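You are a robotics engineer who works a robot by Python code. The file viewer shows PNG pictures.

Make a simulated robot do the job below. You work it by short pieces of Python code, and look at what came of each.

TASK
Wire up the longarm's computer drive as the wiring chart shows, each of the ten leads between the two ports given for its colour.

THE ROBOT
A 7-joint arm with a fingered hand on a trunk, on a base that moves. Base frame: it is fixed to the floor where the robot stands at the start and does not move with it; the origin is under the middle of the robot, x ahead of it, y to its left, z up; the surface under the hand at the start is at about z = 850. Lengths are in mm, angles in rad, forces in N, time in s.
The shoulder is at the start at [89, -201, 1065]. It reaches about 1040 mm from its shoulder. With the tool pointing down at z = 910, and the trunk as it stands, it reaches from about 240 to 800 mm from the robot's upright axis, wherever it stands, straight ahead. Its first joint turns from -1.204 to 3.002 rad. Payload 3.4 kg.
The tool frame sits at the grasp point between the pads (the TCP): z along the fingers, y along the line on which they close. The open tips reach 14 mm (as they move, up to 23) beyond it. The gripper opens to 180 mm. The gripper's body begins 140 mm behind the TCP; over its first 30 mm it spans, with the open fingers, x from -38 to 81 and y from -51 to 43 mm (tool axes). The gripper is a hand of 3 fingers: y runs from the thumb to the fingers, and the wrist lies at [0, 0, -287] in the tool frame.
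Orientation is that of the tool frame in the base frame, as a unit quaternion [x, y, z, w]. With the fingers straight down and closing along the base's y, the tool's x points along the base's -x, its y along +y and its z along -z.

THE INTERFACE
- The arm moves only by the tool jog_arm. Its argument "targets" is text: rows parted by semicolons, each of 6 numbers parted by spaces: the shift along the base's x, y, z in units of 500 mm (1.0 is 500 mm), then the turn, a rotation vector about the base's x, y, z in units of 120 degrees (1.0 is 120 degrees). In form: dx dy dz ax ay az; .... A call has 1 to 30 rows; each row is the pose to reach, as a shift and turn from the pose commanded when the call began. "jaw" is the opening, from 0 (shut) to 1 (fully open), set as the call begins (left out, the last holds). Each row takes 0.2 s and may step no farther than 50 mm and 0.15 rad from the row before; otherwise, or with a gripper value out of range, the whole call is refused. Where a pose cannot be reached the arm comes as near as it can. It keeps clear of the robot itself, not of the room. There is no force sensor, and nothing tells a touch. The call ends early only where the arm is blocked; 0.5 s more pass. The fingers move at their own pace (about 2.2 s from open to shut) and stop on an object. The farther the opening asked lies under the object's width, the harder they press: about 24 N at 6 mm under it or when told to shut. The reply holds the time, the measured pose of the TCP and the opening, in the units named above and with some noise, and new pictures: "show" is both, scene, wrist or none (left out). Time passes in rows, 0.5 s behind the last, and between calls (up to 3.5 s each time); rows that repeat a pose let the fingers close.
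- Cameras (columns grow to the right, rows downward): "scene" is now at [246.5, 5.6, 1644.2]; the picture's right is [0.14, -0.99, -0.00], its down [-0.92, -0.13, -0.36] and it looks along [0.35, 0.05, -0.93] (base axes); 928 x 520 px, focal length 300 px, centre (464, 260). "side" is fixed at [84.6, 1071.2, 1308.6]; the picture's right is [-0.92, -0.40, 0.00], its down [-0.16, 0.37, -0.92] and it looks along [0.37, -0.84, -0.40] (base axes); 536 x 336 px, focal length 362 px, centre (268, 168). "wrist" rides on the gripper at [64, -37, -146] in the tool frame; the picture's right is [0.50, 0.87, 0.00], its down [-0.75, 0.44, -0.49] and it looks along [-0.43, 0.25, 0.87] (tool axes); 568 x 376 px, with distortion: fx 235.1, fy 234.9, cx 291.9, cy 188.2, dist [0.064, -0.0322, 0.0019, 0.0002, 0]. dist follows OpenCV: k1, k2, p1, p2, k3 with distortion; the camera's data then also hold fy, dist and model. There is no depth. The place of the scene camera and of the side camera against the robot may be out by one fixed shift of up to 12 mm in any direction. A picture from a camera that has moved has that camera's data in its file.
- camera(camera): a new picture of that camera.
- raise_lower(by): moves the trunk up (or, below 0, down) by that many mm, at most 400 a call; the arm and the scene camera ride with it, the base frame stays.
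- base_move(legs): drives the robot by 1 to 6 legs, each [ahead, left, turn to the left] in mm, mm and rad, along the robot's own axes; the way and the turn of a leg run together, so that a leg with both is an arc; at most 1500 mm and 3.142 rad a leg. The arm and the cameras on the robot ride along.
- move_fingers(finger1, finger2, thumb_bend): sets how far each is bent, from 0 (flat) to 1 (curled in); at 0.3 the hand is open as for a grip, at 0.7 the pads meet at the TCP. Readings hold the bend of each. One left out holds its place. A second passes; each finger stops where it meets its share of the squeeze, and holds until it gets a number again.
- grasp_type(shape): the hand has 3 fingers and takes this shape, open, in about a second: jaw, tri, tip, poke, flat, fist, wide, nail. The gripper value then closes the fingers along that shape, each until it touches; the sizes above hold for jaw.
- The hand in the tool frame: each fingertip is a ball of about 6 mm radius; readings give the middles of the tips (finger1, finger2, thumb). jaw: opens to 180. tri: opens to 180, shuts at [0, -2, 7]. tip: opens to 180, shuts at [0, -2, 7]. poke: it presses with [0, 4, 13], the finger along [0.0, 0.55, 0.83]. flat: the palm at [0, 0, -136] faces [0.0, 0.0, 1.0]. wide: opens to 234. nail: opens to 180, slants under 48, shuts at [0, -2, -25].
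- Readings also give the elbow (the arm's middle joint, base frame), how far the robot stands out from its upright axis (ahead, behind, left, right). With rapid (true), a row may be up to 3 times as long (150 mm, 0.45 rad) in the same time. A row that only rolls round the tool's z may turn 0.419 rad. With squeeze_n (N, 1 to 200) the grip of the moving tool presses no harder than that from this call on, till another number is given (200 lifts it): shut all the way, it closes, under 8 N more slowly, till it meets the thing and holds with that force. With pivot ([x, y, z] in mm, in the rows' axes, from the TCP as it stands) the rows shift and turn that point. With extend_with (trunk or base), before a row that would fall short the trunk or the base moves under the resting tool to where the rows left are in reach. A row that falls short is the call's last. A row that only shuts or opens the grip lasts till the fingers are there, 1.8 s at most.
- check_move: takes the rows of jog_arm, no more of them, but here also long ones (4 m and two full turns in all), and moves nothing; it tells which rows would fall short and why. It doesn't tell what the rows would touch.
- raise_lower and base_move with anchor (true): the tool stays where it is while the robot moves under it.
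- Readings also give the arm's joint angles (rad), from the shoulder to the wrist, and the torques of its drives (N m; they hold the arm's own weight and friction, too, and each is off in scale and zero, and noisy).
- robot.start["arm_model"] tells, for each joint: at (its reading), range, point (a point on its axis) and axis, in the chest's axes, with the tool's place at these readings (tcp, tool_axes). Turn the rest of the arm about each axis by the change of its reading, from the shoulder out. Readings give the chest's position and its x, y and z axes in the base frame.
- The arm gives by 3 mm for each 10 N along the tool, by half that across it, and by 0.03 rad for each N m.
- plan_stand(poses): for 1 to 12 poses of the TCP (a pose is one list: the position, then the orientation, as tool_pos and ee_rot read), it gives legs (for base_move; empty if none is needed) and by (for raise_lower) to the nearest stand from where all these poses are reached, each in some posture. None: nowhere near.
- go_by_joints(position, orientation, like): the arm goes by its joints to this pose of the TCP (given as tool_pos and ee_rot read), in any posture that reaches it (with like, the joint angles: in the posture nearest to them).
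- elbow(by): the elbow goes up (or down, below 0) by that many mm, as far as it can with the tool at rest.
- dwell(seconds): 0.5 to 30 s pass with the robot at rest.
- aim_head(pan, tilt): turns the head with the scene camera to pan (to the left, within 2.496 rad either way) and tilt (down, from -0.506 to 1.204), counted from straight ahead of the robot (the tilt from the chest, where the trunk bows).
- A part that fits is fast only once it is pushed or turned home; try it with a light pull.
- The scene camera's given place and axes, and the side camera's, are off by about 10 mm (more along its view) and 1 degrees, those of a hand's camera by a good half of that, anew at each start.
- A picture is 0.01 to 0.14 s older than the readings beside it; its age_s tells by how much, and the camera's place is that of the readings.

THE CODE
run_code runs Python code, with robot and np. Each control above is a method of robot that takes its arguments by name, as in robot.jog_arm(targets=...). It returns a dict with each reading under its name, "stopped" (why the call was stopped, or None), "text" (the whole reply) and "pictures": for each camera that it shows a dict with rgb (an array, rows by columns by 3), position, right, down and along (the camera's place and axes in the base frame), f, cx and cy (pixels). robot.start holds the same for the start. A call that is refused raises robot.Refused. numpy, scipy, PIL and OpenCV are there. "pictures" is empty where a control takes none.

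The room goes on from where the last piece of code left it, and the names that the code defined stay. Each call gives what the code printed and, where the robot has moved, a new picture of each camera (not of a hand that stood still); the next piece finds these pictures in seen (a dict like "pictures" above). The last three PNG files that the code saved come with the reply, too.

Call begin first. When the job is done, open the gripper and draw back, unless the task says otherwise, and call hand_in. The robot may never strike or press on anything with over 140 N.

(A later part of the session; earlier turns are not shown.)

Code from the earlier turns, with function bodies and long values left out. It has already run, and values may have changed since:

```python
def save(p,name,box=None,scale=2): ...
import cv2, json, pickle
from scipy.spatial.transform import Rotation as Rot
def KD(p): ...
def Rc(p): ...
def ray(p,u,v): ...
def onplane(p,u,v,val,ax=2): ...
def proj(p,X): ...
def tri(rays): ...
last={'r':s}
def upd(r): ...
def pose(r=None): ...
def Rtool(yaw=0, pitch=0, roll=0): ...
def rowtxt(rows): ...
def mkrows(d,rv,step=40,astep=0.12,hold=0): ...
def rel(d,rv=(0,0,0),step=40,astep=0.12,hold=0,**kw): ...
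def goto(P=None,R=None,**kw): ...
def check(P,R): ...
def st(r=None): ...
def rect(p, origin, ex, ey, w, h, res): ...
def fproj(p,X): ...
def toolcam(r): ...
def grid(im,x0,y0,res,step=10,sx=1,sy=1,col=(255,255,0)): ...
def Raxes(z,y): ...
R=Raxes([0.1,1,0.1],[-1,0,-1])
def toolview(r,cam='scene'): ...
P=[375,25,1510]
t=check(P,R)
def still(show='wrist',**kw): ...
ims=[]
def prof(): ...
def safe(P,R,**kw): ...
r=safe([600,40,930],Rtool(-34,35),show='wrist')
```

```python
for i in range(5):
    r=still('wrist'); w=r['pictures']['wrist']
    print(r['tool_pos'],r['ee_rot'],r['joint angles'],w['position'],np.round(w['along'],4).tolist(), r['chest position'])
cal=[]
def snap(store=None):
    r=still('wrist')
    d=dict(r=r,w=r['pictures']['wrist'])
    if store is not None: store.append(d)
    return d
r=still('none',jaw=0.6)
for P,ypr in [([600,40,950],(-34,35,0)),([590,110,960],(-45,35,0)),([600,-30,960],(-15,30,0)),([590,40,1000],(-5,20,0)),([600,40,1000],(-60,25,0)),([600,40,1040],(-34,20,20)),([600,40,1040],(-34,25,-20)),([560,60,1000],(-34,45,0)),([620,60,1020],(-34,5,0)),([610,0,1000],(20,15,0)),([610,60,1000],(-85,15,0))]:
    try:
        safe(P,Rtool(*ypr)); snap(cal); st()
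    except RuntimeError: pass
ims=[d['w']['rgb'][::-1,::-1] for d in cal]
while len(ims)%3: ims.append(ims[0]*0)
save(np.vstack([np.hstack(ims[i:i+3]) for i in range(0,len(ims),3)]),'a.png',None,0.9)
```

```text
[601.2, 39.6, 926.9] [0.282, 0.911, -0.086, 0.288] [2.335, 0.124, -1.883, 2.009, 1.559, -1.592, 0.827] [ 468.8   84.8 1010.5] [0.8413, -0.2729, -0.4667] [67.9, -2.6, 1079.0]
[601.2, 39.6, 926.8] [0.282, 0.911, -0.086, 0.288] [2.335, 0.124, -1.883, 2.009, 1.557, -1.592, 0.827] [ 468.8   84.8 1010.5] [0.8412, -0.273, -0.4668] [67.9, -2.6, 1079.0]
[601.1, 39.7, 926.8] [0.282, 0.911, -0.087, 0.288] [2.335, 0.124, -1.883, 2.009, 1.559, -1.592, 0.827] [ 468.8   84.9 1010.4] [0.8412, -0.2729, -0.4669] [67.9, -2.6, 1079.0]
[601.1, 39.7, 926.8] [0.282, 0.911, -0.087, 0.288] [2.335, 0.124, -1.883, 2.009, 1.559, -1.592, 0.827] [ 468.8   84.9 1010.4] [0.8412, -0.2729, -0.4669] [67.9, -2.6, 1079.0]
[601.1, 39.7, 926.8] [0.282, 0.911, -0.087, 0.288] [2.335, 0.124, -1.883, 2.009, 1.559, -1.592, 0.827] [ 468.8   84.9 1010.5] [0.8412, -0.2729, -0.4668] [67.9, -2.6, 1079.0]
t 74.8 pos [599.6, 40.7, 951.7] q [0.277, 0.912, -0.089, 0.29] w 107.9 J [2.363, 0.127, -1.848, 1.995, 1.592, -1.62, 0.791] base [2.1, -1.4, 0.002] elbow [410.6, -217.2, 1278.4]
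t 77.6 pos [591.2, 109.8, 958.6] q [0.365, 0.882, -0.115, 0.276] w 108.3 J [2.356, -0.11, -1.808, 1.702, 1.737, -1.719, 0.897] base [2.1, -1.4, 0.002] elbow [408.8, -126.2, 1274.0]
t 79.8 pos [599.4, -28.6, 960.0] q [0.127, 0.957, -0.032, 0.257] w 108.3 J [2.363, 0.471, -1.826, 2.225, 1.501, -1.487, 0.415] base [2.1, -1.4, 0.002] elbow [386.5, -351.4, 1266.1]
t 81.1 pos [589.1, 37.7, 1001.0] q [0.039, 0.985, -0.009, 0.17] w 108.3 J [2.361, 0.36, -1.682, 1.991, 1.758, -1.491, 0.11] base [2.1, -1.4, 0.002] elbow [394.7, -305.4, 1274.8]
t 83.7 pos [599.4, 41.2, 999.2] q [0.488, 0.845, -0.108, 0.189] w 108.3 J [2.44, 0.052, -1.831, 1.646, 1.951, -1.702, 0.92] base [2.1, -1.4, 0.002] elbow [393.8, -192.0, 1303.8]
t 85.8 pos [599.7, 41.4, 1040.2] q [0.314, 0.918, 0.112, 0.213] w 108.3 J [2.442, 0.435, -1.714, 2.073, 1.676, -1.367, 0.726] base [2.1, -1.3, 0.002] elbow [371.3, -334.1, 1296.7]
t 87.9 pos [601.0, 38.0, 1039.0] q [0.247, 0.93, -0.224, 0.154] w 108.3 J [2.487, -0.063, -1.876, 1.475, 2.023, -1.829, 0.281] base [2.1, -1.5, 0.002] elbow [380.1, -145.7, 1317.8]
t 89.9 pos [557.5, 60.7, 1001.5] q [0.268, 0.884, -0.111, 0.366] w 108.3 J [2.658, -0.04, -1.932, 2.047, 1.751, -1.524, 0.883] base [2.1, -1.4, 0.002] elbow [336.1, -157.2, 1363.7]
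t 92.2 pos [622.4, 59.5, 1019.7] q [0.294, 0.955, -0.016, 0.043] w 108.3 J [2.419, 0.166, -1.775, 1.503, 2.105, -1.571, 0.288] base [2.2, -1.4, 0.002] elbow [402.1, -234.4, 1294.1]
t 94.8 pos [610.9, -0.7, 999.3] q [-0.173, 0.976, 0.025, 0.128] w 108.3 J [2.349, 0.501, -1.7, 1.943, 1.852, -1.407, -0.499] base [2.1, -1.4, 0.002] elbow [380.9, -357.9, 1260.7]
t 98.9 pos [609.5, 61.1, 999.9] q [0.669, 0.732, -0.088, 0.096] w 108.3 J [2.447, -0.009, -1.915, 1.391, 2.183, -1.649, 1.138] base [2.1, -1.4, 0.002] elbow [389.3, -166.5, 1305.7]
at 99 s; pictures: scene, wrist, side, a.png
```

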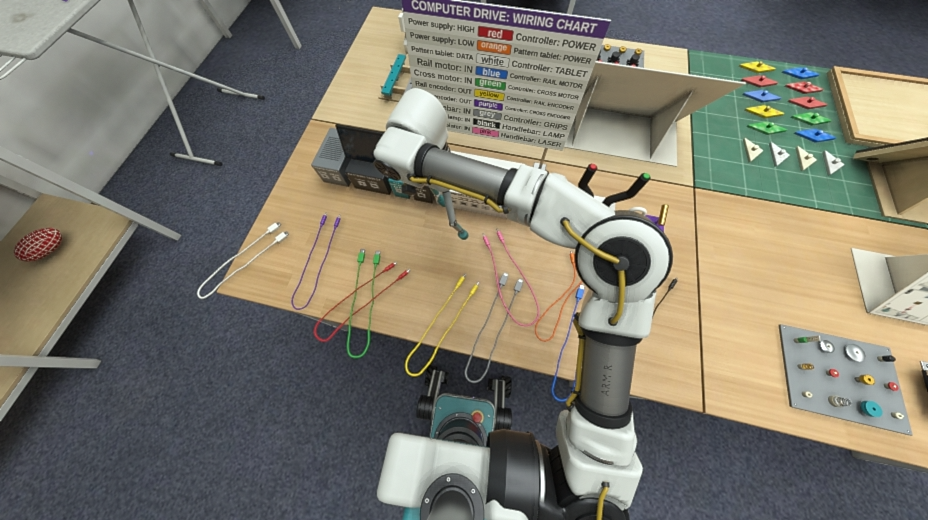

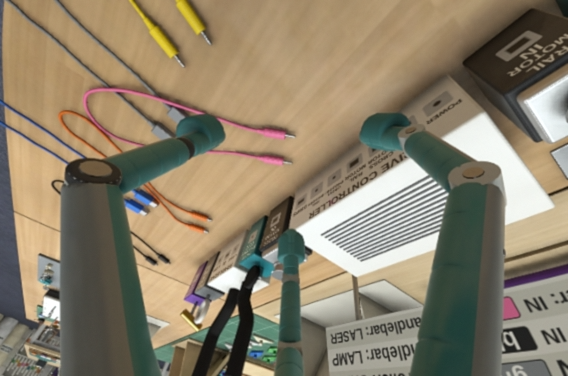

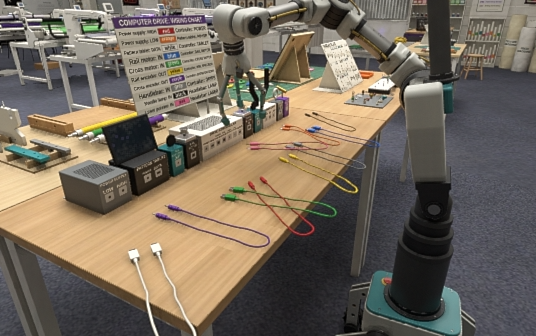

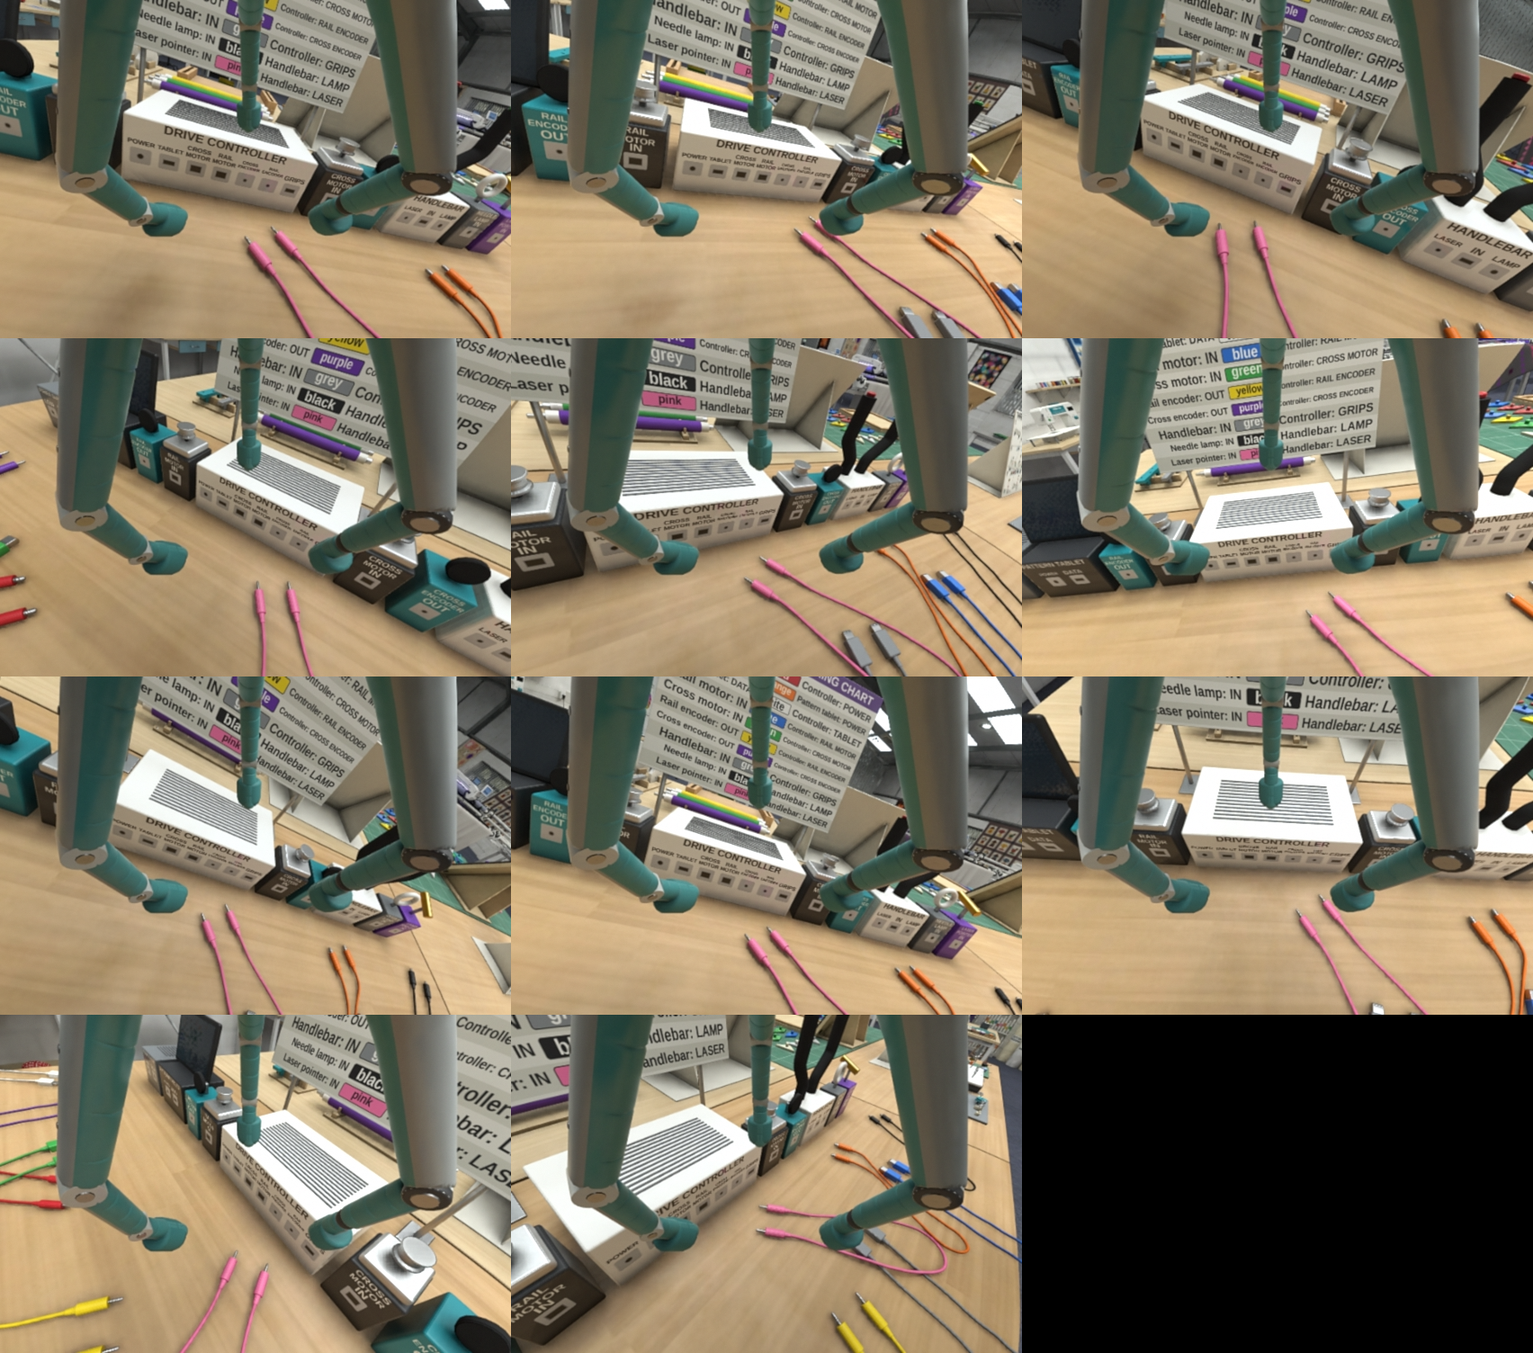

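```python
from scipy.optimize import least_squares
stack=np.stack([d['w']['rgb'] for d in cal]).astype(float)
sd=stack.std(0).mean(2)
med=np.median(stack,0)
fm=((sd<22)&((med[...,0]-med[...,2])<30)).astype(np.uint8)
fm=cv2.morphologyEx(fm,cv2.MORPH_OPEN,np.ones((3,3)));fm=cv2.dilate(cv2.morphologyEx(fm,cv2.MORPH_CLOSE,np.ones((9,9))),np.ones((11,11)))
sift=cv2.SIFT_create(contrastThreshold=0.02)
def feats(w,mask):
    g=cv2.cvtColor(w['rgb'],cv2.COLOR_RGB2GRAY)
    g2=cv2.resize(g,None,fx=2,fy=2,interpolation=cv2.INTER_CUBIC)
    m2=cv2.resize(((1-mask)*255).astype(np.uint8),None,fx=2,fy=2,interpolation=cv2.INTER_NEAREST)
    kp,de=sift.detectAndCompute(g2,m2)
    uv=np.array([k.pt for k in kp]); uv=(uv-0.25+0.5)/2-0.5   # SIFT's own quarter pixel bias
    de=np.sqrt(de/de.sum(1,keepdims=True))
    return uv,de
F=[feats(d['w'],fm) for d in cal]
def norm_pts(w,uv):
    K,D=KD(w)
    return cv2.undistortPointsIter(uv.reshape(-1,1,2).astype(float),K,D,None,None,(3,50,1e-9))[:,0]
bf=cv2.BFMatcher()
pairs=[]
for i in range(len(cal)):
    for j in range(i+1,len(cal)):
        m=bf.knnMatch(F[i][1],F[j][1],k=2)
        g=[(a.queryIdx,a.trainIdx) for a,b in m if a.distance<0.7*b.distance]
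        if not g: continue
        g=np.array(g)
        xi=norm_pts(cal[i]['w'],F[i][0][g[:,0]]);xj=norm_pts(cal[j]['w'],F[j][0][g[:,1]])
        for a,b in zip(xi,xj): pairs.append((i,j,*a,*b))
pairs=np.array(pairs);print(len(pairs))
def campose(w,x):
    R=Rc(w); U,_,V=np.linalg.svd(R); R=U@V
    return w['position']+R@x[:3], R@Rot.from_rotvec(x[3:6]/100).as_matrix()
def epi(x,pairs,per=None):
    cp=[campose(d['w'],x if per is None else x+per[k]) for k,d in enumerate(cal)]
    O=np.array([c[0] for c in cp]);RR=np.array([c[1] for c in cp])
    i=pairs[:,0].astype(int);j=pairs[:,1].astype(int)
    o=np.ones((len(pairs),1))
    a=np.einsum('nij,nj->ni',RR[i],np.hstack([pairs[:,2:4]+x[6:8]/235*0,o]));b=np.einsum('nij,nj->ni',RR[j],np.hstack([pairs[:,4:6],o]))
    t=O[j]-O[i];t/=np.linalg.norm(t,axis=1,keepdims=True)
    l2=np.einsum('nji,nj->ni',RR[j],np.cross(t,a)); l1=np.einsum('nji,nj->ni',RR[i],np.cross(t,b))
    e=np.einsum('ni,ni->n',np.cross(t,a),b)
    return 235*e/np.sqrt((l1[:,:2]**2).sum(1)+(l2[:,:2]**2).sum(1))
x=np.zeros(8);e=epi(x,pairs);print(np.percentile(abs(e),[25,50,75,90]))
g=abs(e)<6
res=least_squares(lambda x:np.r_[epi(x,pairs[g]),x[6:]],x,loss='cauchy',f_scale=0.4);x=res.x
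e=epi(x,pairs);print(x,np.percentile(abs(e),[25,50,75,90]))
g=abs(e)<1.5
def f2(z):
    per=np.zeros((len(cal),8));per[:,:6]=z[8:].reshape(-1,6)
    return np.r_[epi(z[:8],pairs[g],per),z[6:8],(per[:,:3]/0.3*0.3).ravel(),(per[:,3:6]/0.1*0.3).ravel()]
res=least_squares(f2,np.r_[x,np.zeros(6*len(cal))],loss='soft_l1',f_scale=0.3);z=res.x
print(z[:8]);print(z[8:].reshape(-1,6));print(np.percentile(abs(res.fun[:g.sum()]),[25,50,75,90]))
C=np.linalg.inv(res.jac.T@res.jac)*0.3**2;print(np.sqrt(np.diag(C))[:6])
```

```text
11326
[ 0.6   1.23 11.69 44.1 ]
[ 2.06  1.29 -9.51 -0.41 -0.65 -0.66  0.    0.  ] [ 0.25  0.64 11.54 43.63]
[ 2.63 -0.28 -9.03 -0.63 -0.78 -0.82  0.   -0.  ]
[[ 0.64  1.48  0.24 -0.1  -0.02 -0.04]
 [-0.3  -0.68 -0.81 -0.12  0.08 -0.04]
 [ 0.17 -0.88  0.12  0.13 -0.05 -0.07]
 [ 0.25 -0.03  0.11  0.02  0.05  0.04]
 [-0.06  0.38  0.22 -0.07 -0.06 -0.01]
 [-0.18 -0.11 -0.59 -0.03  0.05  0.15]
 [-0.13  0.65  0.02  0.1   0.06 -0.11]
 [-0.24 -0.37  0.74 -0.05  0.13 -0.05]
 [-0.22  0.11 -0.36  0.24 -0.03  0.09]
 [ 0.22  0.03  0.16 -0.02 -0.47  0.02]
 [ 0.13 -0.02 -0.44  0.03 -0.05  0.07]]
[0.04 0.1  0.19 0.33]
[0.36 0.52 0.89 0.08 0.13 0.11]
at 99 s; pictures: none, as the robot has not moved
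```

```python
from scipy.sparse import lil_matrix
def build_tracks(views,F,cps,thr=1.5,minv=3,ratio=0.75):
    N=[norm_pts(v['w'],f[0]) for v,f in zip(views,F)]
    edges=[]
    for i in range(len(views)):
        for j in range(i+1,len(views)):
            if np.linalg.norm(cps[i][0]-cps[j][0])<3: continue
            m=bf.knnMatch(F[i][1],F[j][1],k=2)
            g=np.array([(a.queryIdx,a.trainIdx,a.distance) for a,b in m if a.distance<ratio*b.distance])
            if len(g)==0: continue
            qi=g[:,0].astype(int);qj=g[:,1].astype(int)
            a=np.c_[N[i][qi],np.ones(len(g))]@cps[i][1].T;b=np.c_[N[j][qj],np.ones(len(g))]@cps[j][1].T
            t=cps[j][0]-cps[i][0];t/=np.linalg.norm(t)
            l2=np.cross(t,a)@cps[j][1];l1=np.cross(t,b)@cps[i][1]
            e=235*(np.cross(t,a)*b).sum(1)/np.sqrt((l1[:,:2]**2).sum(1)+(l2[:,:2]**2).sum(1))
            for k in np.where(abs(e)<thr)[0]: edges.append((g[k,2],(i,tuple(np.round(F[i][0][qi[k]],2))),(j,tuple(np.round(F[j][0][qj[k]],2)))))
    edges.sort()
    grp={}
    for _,a,b in edges:
        A=grp.setdefault(a,{a[0]:a});B=grp.setdefault(b,{b[0]:b})
        if A is B or set(A)&set(B): continue
        A.update(B)
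        for n in B.values(): grp[n]=A
    T=[];seen_=set()
    for A in grp.values():
        if id(A) in seen_ or len(A)<minv: continue
        seen_.add(id(A))
        obs=[(i,norm_pts(views[i]['w'],np.array([n[1]]))[0]) for i,n in A.items()]
        while len(obs)>=minv:
            rays=[]
            for i,xn in obs:
                d=cps[i][1]@np.r_[xn,1];rays.append((cps[i][0],d/np.linalg.norm(d)))
            X,_=tri(rays)
            Y=[(X-cps[i][0])@cps[i][1] for i,_ in obs]
            er=[235*np.linalg.norm(y[:2]/y[2]-o[1]) if y[2]>30 else 99 for y,o in zip(Y,obs)]
            if max(er)<thr*1.5:
                T.append((X,obs));break
            obs.pop(int(np.argmax(er)))
    return T
cps=[campose(d['w'],z[:6]) for d in cal]
T=build_tracks(cal,F,cps,thr=2)
T=[t for t in T if np.linalg.norm(t[0]-[700,0,900])<1500]
print(len(T),np.bincount([len(t[1]) for t in T]))
def BA(views,T,x0,sp=0.4,sr=0.1,fixmount=False,verbose=True):
    nv=len(views)
    vi=np.array([i for t in T for i,_ in t[1]]);ti=np.array([k for k,t in enumerate(T) for _ in t[1]]);ob=np.array([o for t in T for _,o in t[1]])
    def f(z):
        per=z[6:6+6*nv].reshape(-1,6);X=z[6+6*nv:].reshape(-1,3)
        cp=[campose(d['w'],z[:6]+per[k]) for k,d in enumerate(views)]
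        O=np.array([c[0] for c in cp]);RR=np.array([c[1] for c in cp])
        Y=np.einsum('ni,nij->nj',X[ti]-O[vi],RR[vi])
        e=235*(Y[:,:2]/Y[:,2:]-ob)
        e=e/np.sqrt(np.sqrt(1+(e**2).sum(1,keepdims=True)/0.3**2))
        return np.r_[e.ravel()/0.3,(per/np.r_[[sp]*3,[sr]*3]).ravel(),(z[:6]-x0)/(0.001 if fixmount else 50)]
    n=len(vi);S=lil_matrix((2*n+6*nv+6,6+6*nv+3*len(T)),dtype=int)
    for k in range(n):
        S[2*k:2*k+2,:6]=1;S[2*k:2*k+2,6+6*vi[k]:12+6*vi[k]]=1;b=6+6*nv+3*ti[k];S[2*k:2*k+2,b:b+3]=1
    for k in range(6*nv): S[2*n+k,6+k]=1
    for k in range(6): S[2*n+6*nv+k,k]=1
    from scipy.optimize._numdiff import approx_derivative, group_columns
    from scipy.sparse.linalg import spsolve
    import scipy.sparse as ssp
    S=S.tocsr();gr=group_columns(S)
    z=np.r_[x0,np.zeros(6*nv),np.array([t[0] for t in T]).ravel()]
    for it in range(12):
        J=approx_derivative(f,z,method='2-point',abs_step=1e-4,sparsity=(S,gr));r0=f(z)
        dz=spsolve((J.T@J+1e-6*ssp.eye(len(z))).tocsc(),-J.T@r0);z=z+dz
    e=f(z)[:2*n]*0.3
    if verbose: print('res',np.percentile(abs(e),[50,90]),'mount',z[:6]);print(z[6:6+6*nv].reshape(-1,6))
    return z[:6],z[6:6+6*nv].reshape(-1,6),z[6+6*nv:].reshape(-1,3)
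xm,per,X=BA(cal,T,z[:6].copy())
import matplotlib
```

```text
1156 [  0   0   0 419 254 168 143  91  44  22  13   2]
res [0.07 0.23] mount [ 2.8  -0.59 -9.85 -0.62 -0.77 -0.7 ]
[[ 0.81  1.42  0.41 -0.14 -0.05 -0.04]
 [-0.28 -0.58 -0.83 -0.09  0.07 -0.07]
 [ 0.32 -1.    0.15  0.11 -0.05 -0.09]
 [ 0.5   0.1   0.06  0.01  0.1   0.07]
 [-0.46  0.34  0.33 -0.03 -0.01 -0.03]
 [-0.02 -0.04 -0.63 -0.01  0.02  0.12]
 [ 0.16  0.34  0.29  0.03  0.01 -0.08]
 [-0.03 -0.37  0.89 -0.09  0.07 -0.05]
 [ 0.05 -0.46  0.12  0.1  -0.05  0.11]
 [-0.72  0.23 -0.49 -0.03 -0.06  0.02]
 [-0.34  0.03 -0.29  0.13 -0.05  0.04]]
Traceback (most recent call last):
  File "code15", line 73, in <module>
    import matplotlib
ModuleNotFoundError: No module named 'matplotlib'
at 99 s; pictures: none, as the robot has not moved
```

```python
XM=xm.copy()
def fix(w,extra=None):
    o,R=campose(w,XM if extra is None else XM+extra)
    q=dict(w);q['position']=o;q['right'],q['down'],q['along']=R.T
    return q
m=(X[:,0]>660)&(X[:,0]<730)&(X[:,2]>870)&(X[:,2]<925)&(X[:,1]>-80)&(X[:,1]<170)
Q=X[m];print(len(Q))
A=np.c_[np.ones(len(Q)),Q[:,1],Q[:,2]-890]
rr=least_squares(lambda c:A@c-Q[:,0],[690,0.08,0],loss='cauchy',f_scale=0.5);print(rr.x,np.degrees(np.arctan(rr.x[1])),np.percentile(abs(rr.fun),[50,80]))
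m=(X[:,2]<865)&(X[:,2]>835)&(X[:,0]<680);print(X[m][np.argsort(X[m][:,2])][::3])
a=np.arctan(rr.x[1]);U=np.array([np.cos(a),-np.sin(a),0]);V=np.array([np.sin(a),np.cos(a),0]);Z=np.array([0,0,1.])
U0=np.array([rr.x[0],0,0])@U;print(U0)
def W2B(u,v,z): return u*U+v*V+z*Z
def B2W(P): P=np.array(P); return np.stack([P@U,P@V,P@Z],-1)
def faceimg(q,v0,v1,z0=845,z1=945,res=4,u=None,g=True):
    im=rect(q,W2B(U0 if u is None else u,v1,z1),-V,-Z,v1-v0,z1-z0,res)
    return grid(im,v1,z1,res,sx=-1,sy=-1) if g else im
ims=[faceimg(fix(cal[k]['w'],per[k]),-60,300) for k in (0,1,2)]
save(np.vstack(ims),'a.png',None,1)
```

```text
158
[691.99   0.09   0.  ] 5.272988284576656 [0.52 1.09]
[[ 649.21   -3.39  844.88]
 [ 516.39  -26.26  849.95]
 [ 561.66  -14.56  850.2 ]
 [ 580.03 -231.05  851.31]
 [ 598.46   16.32  852.81]
 [ 509.19 -274.27  855.89]
 [ 639.43  -29.11  856.97]
 [ 644.48  -26.9   857.24]
 [ 616.3     8.53  857.63]
 [ 599.02 -241.45  858.1 ]
 [ 637.97  -31.3   859.35]
 [ 663.55 -350.39  860.16]
 [ 660.77 -345.57  860.99]
 [ 580.59 -490.4   864.61]]
689.062335014381
at 99 s; pictures: a.png
```

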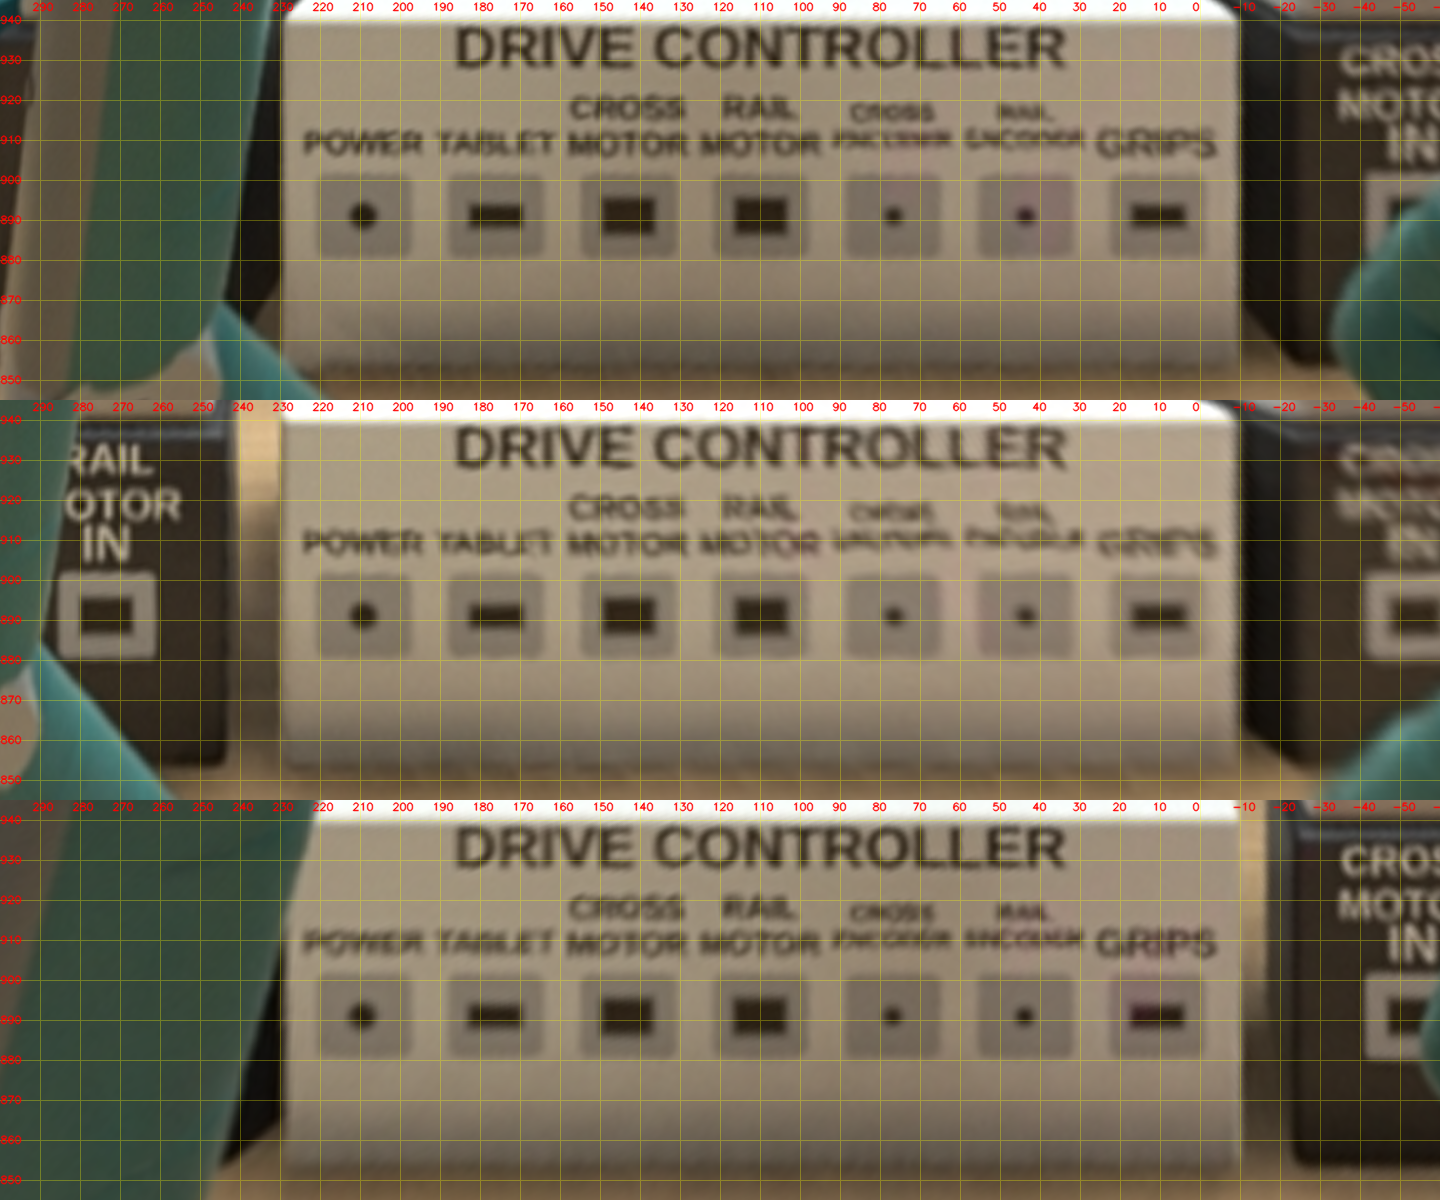

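```python
YAW=-np.degrees(a)
def topimg(q,u0,u1,v0,v1,z=857,res=4,g=True,step=10):
    im=rect(q,W2B(u1,v1,z),-V,-U,v1-v0,u1-u0,res)
    return grid(im,v1,u1,res,step=step,sx=-1,sy=-1) if g else im
r=still('none',jaw=0.8)
sv=[]
for P,ypr in [([560,40,960],(-30,0,0)),([520,-20,900],(-30,-10,0)),([490,40,900],(-30,-10,0)),([480,-70,900],(-30,-10,0)),([480,-270,900],(-30,-10,0)),([590,-240,930],(-30,-0,0))]:
    try:
        safe(P,Rtool(*ypr)); snap(sv); st()
    except RuntimeError: pass
ims=[]
for d in sv:
    c=B2W(pose(d['r'])[0]); c=np.round(c/10)*10
    ims.append(topimg(fix(d['w']),c[0]-70,c[0]+70,c[1]-70,c[1]+60))
while len(ims)%3: ims.append(ims[0]*0)
save(np.vstack([np.hstack(ims[i:i+3]) for i in range(0,len(ims),3)]),'a.png',None,1)
```

```text
t 102.3 pos [557.9, 39.3, 961.0] q [0.257, 0.966, -0.001, 0.001] w 144.7 J [2.344, 0.323, -1.735, 1.81, 2.079, -1.482, 0.37] base [2.1, -1.4, 0.002] elbow [407.8, -294.4, 1268.2]
t 105.4 pos [521.5, -18.2, 900.3] q [0.261, 0.961, 0.021, -0.086] w 144.7 J [2.211, 0.529, -1.768, 1.96, 2.098, -1.408, 0.311] base [2.1, -1.4, 0.002] elbow [400.5, -366.2, 1228.0]
t 106.7 pos [489.5, 38.7, 899.4] q [0.257, 0.963, 0.025, -0.082] w 144.7 J [2.21, 0.421, -1.742, 1.995, 2.096, -1.349, 0.436] base [2.1, -1.6, 0.002] elbow [411.4, -330.1, 1235.1]
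t 108.5 pos [481.3, -70.8, 899.5] q [0.258, 0.962, 0.022, -0.086] w 144.7 J [2.211, 0.693, -1.763, 2.142, 2.075, -1.421, 0.332] base [2.1, -1.6, 0.002] elbow [367.0, -422.4, 1220.4]
t 110.4 pos [480.6, -269.5, 901.6] q [0.258, 0.962, 0.022, -0.086] w 144.7 J [2.201, 1.141, -1.754, 2.162, 2.009, -1.658, -0.017] base [2.1, -1.3, 0.002] elbow [250.2, -537.2, 1165.2]
t 112.5 pos [587.4, -239.7, 930.0] q [0.259, 0.966, -0.002, 0.004] w 142.0 J [2.164, 0.918, -1.716, 1.958, 1.848, -1.646, -0.016] base [2.1, -1.4, 0.002] elbow [317.6, -485.7, 1185.1]
at 112 s; pictures: scene, wrist, side, a.png
```

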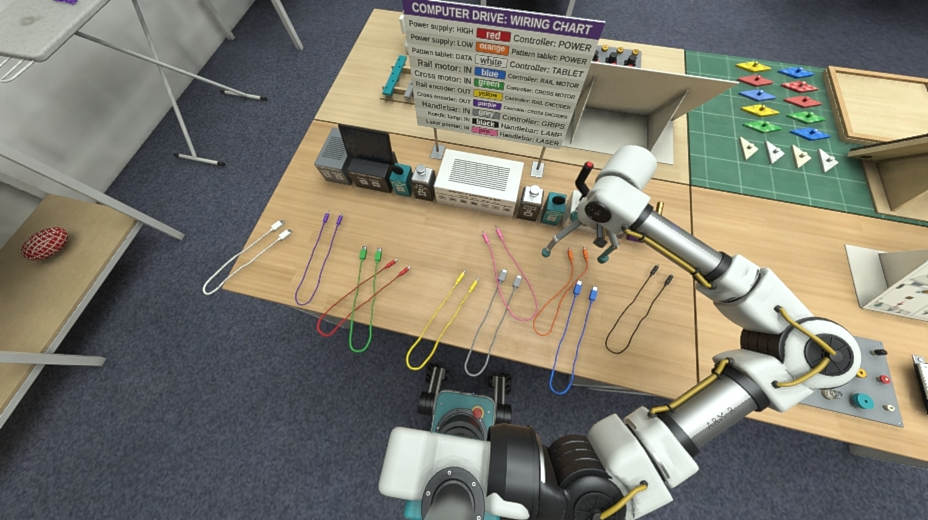

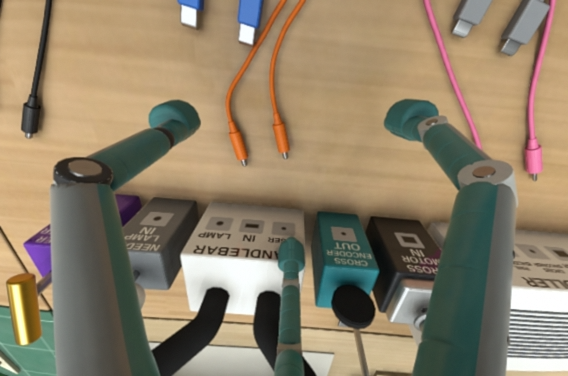

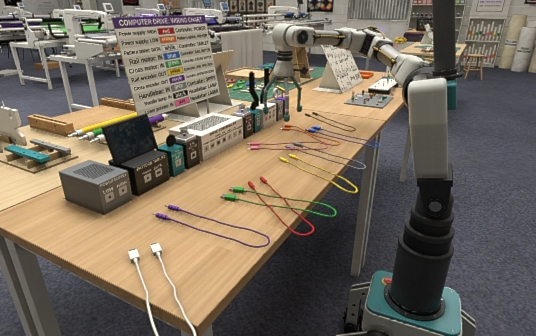

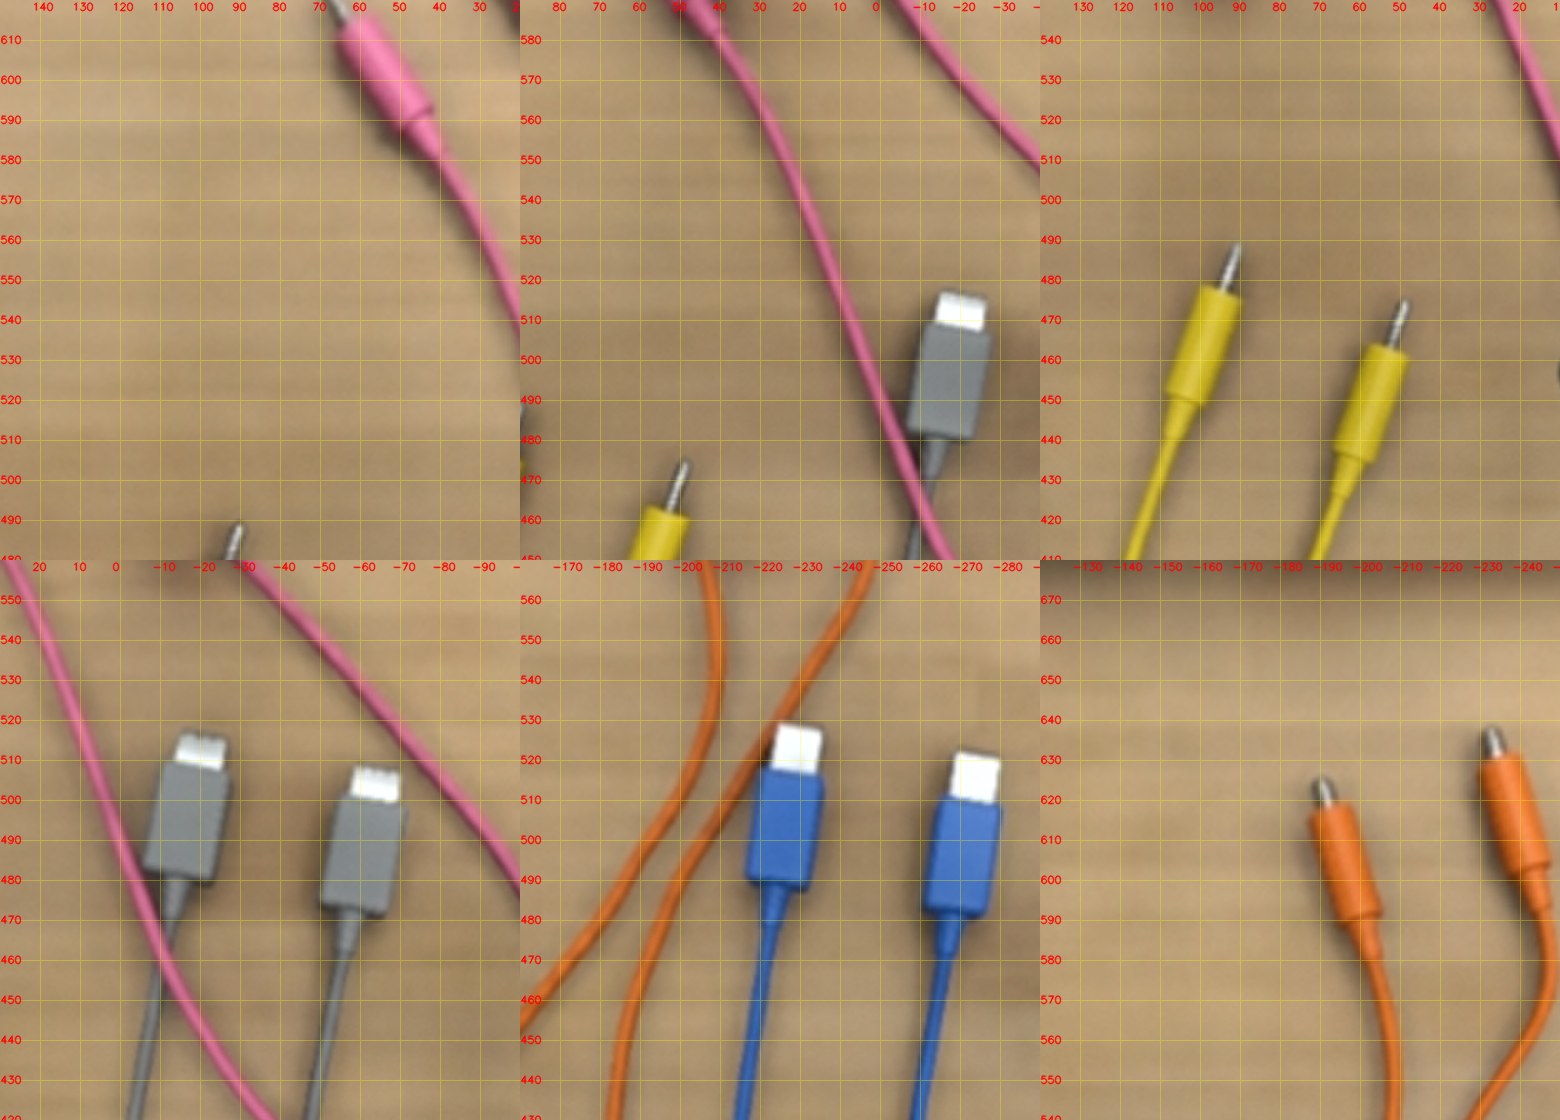

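```python
def RP(yaw=0,pitch=30,roll=0):
    # yaw is counted from the ports' direction U
    return Rot.from_euler('z',yaw+YAW,degrees=True)*Rot.from_euler('x',roll,degrees=True)*Rot.from_euler('y',-pitch,degrees=True)*Rot.from_euler('z',-30,degrees=True)*Rot.from_quat([0,1,0,0])
FT=np.array([-np.sqrt(3)/2,0.5,0]);LT=np.array([0.5,np.sqrt(3)/2,0]);ZT=np.array([0,0,1.])
safe(W2B(540,-150,980),RP(0,10))
safe(W2B(570,190,950),RP(0,30)); st()
def fing(**kw):
    r=upd(robot.move_fingers(**kw)); return r
def tips(r=None):
    r=r or last['r']; t=np.array(r['fingertips'])
    return np.stack([t@FT,t@LT,t[:,2]],1)
for f2 in [0.5,0.7,0.8,0.9,1.0]:
    r=fing(finger1=0.5,thumb_bend=0.5,finger2=f2); print(f2,r['bend'],tips()[1])
for b in [0.55,0.6,0.62,0.64,0.66,0.68,0.7,0.62]:
    r=fing(finger1=b,thumb_bend=b); print(b,r['bend'],r['width'],tips()[[0,2]].tolist())
d=snap(); save(d['w']['rgb'][::-1,::-1],'a.png',None,2.5)
```

```text
t 116.2 pos [582.2, 136.9, 949.4] q [0.293, 0.921, 0.056, 0.251] w 144.3 J [2.293, 0.105, -1.787, 1.995, 1.497, -1.415, 0.93] base [2.0, -1.7, 0.002] elbow [418.4, -209.7, 1272.9]
0.5 [0.5, 0.5, 0.5] [50.56  0.37  7.7 ]
0.7 [0.5, 0.69, 0.5] [ 8.29 -0.05  6.8 ]
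0.8 [0.5, 0.79, 0.5] [-19.36  -0.14 -11.4 ]
0.9 [0.5, 0.89, 0.5] [-36.51  -0.63 -38.7 ]
1.0 [0.5, 1.0, 0.5] [-43.44  -0.44 -69.8 ]
0.55 [0.55, 1.0, 0.55] 55.1 [[-21.06710691510446, 34.91070045455344, 6.7], [-20.223205080756887, -34.627618691755984, 6.5]]
0.6 [0.6, 1.0, 0.6] 35.0 [[-14.52025033688163, 26.050188677901915, 7.1], [-14.833012701892219, -24.691531628991832, 6.9]]
0.62 [0.62, 1.0, 0.62] 27.7 [[-11.693713156445659, 20.145894683899485, 8.0], [-12.509807621135332, -21.067622392718746, 7.5]]
0.64 [0.64, 1.0, 0.64] 19.4 [[-9.439419162443237, 16.650446416709052, 6.6], [-9.616987298107782, -17.657110616067218, 7.3]]
0.66 [0.66, 1.0, 0.66] 11.8 [[-7.544932789576145, 13.131793068761734, 6.8], [-8.073205080756889, -13.583201379794131, 7.4]]
0.68 [0.68, 1.0, 0.68] 4.1 [[-4.85403625519528, 10.192562584220408, 7.0], [-5.996410161513776, -9.586087062764157, 7.1]]
0.7 [0.7, 1.0, 0.69] 0.1 [[-4.129165124598851, 5.848076211353316, 7.1], [-3.2035898384862245, -6.348780366869514, 7.0]]
0.62 [0.62, 1.0, 0.62] 27.0 [[-12.136533479473211, 20.978907385791707, 6.6], [-12.05, -20.87121223120497, 7.0]]
at 129 s; pictures: scene, wrist, side, a.png
```

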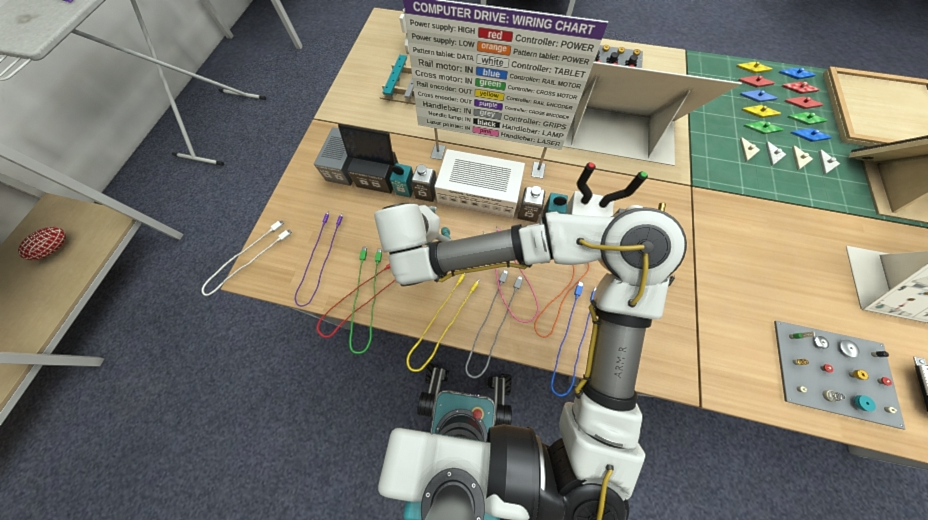

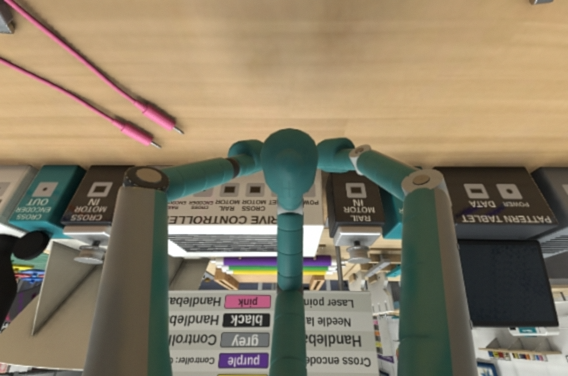

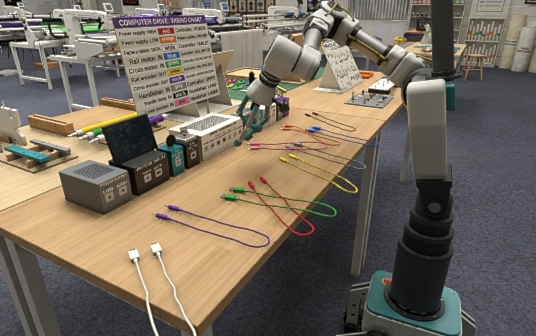

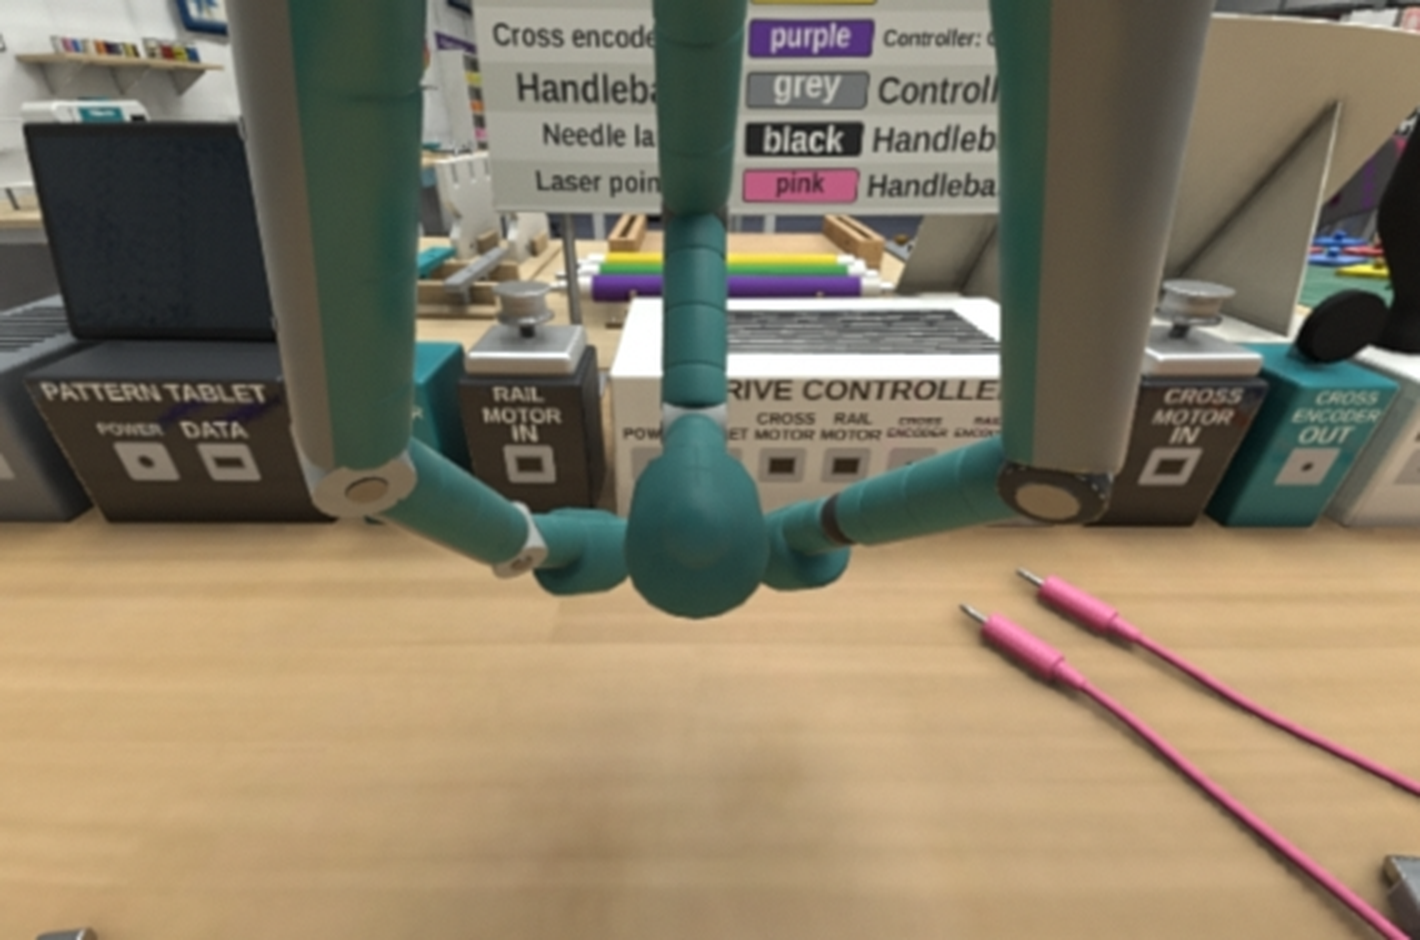

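```python
ims=[]
r=upd(robot.grasp_type(shape='poke')); print(r['bend'],tips())
r=fing(finger1=0.62,thumb_bend=0.62); print(r['bend'],r['width'],r['shape'],tips())
ims.append(snap()['w']['rgb'][::-1,::-1]); print(last['r']['bend'],tips())
r=fing(finger1=0.67,thumb_bend=0.67); print(r['bend'],r['width'],r['shape'],tips())
ims.append(snap()['w']['rgb'][::-1,::-1])
save(np.vstack(ims),'a.png',None,2)
```

```text
[0.74, 0.75, 0.7] [[ -7.55  13.71 -44.  ]
 [ 12.97   1.86 -43.7 ]
 [  0.79   1.16   7.2 ]]
[0.8, 0.74, 0.61] 26.4 fingers [[  4.29  -8.37 -28.1 ]
 [ 16.72   0.16 -46.6 ]
 [-13.05 -21.8    6.6 ]]
[0.73, 0.74, 0.61] [[ -1.58   2.07 -10.5 ]
 [ 16.72   0.16 -46.6 ]
 [-13.05 -21.8    6.6 ]]
[0.68, 0.74, 0.67] 6.4 fingers [[ -5.02   9.71   6.3 ]
 [ 16.72   0.16 -46.6 ]
 [ -6.79 -11.55   6.4 ]]
at 135 s; pictures: scene, wrist, side, a.png
```

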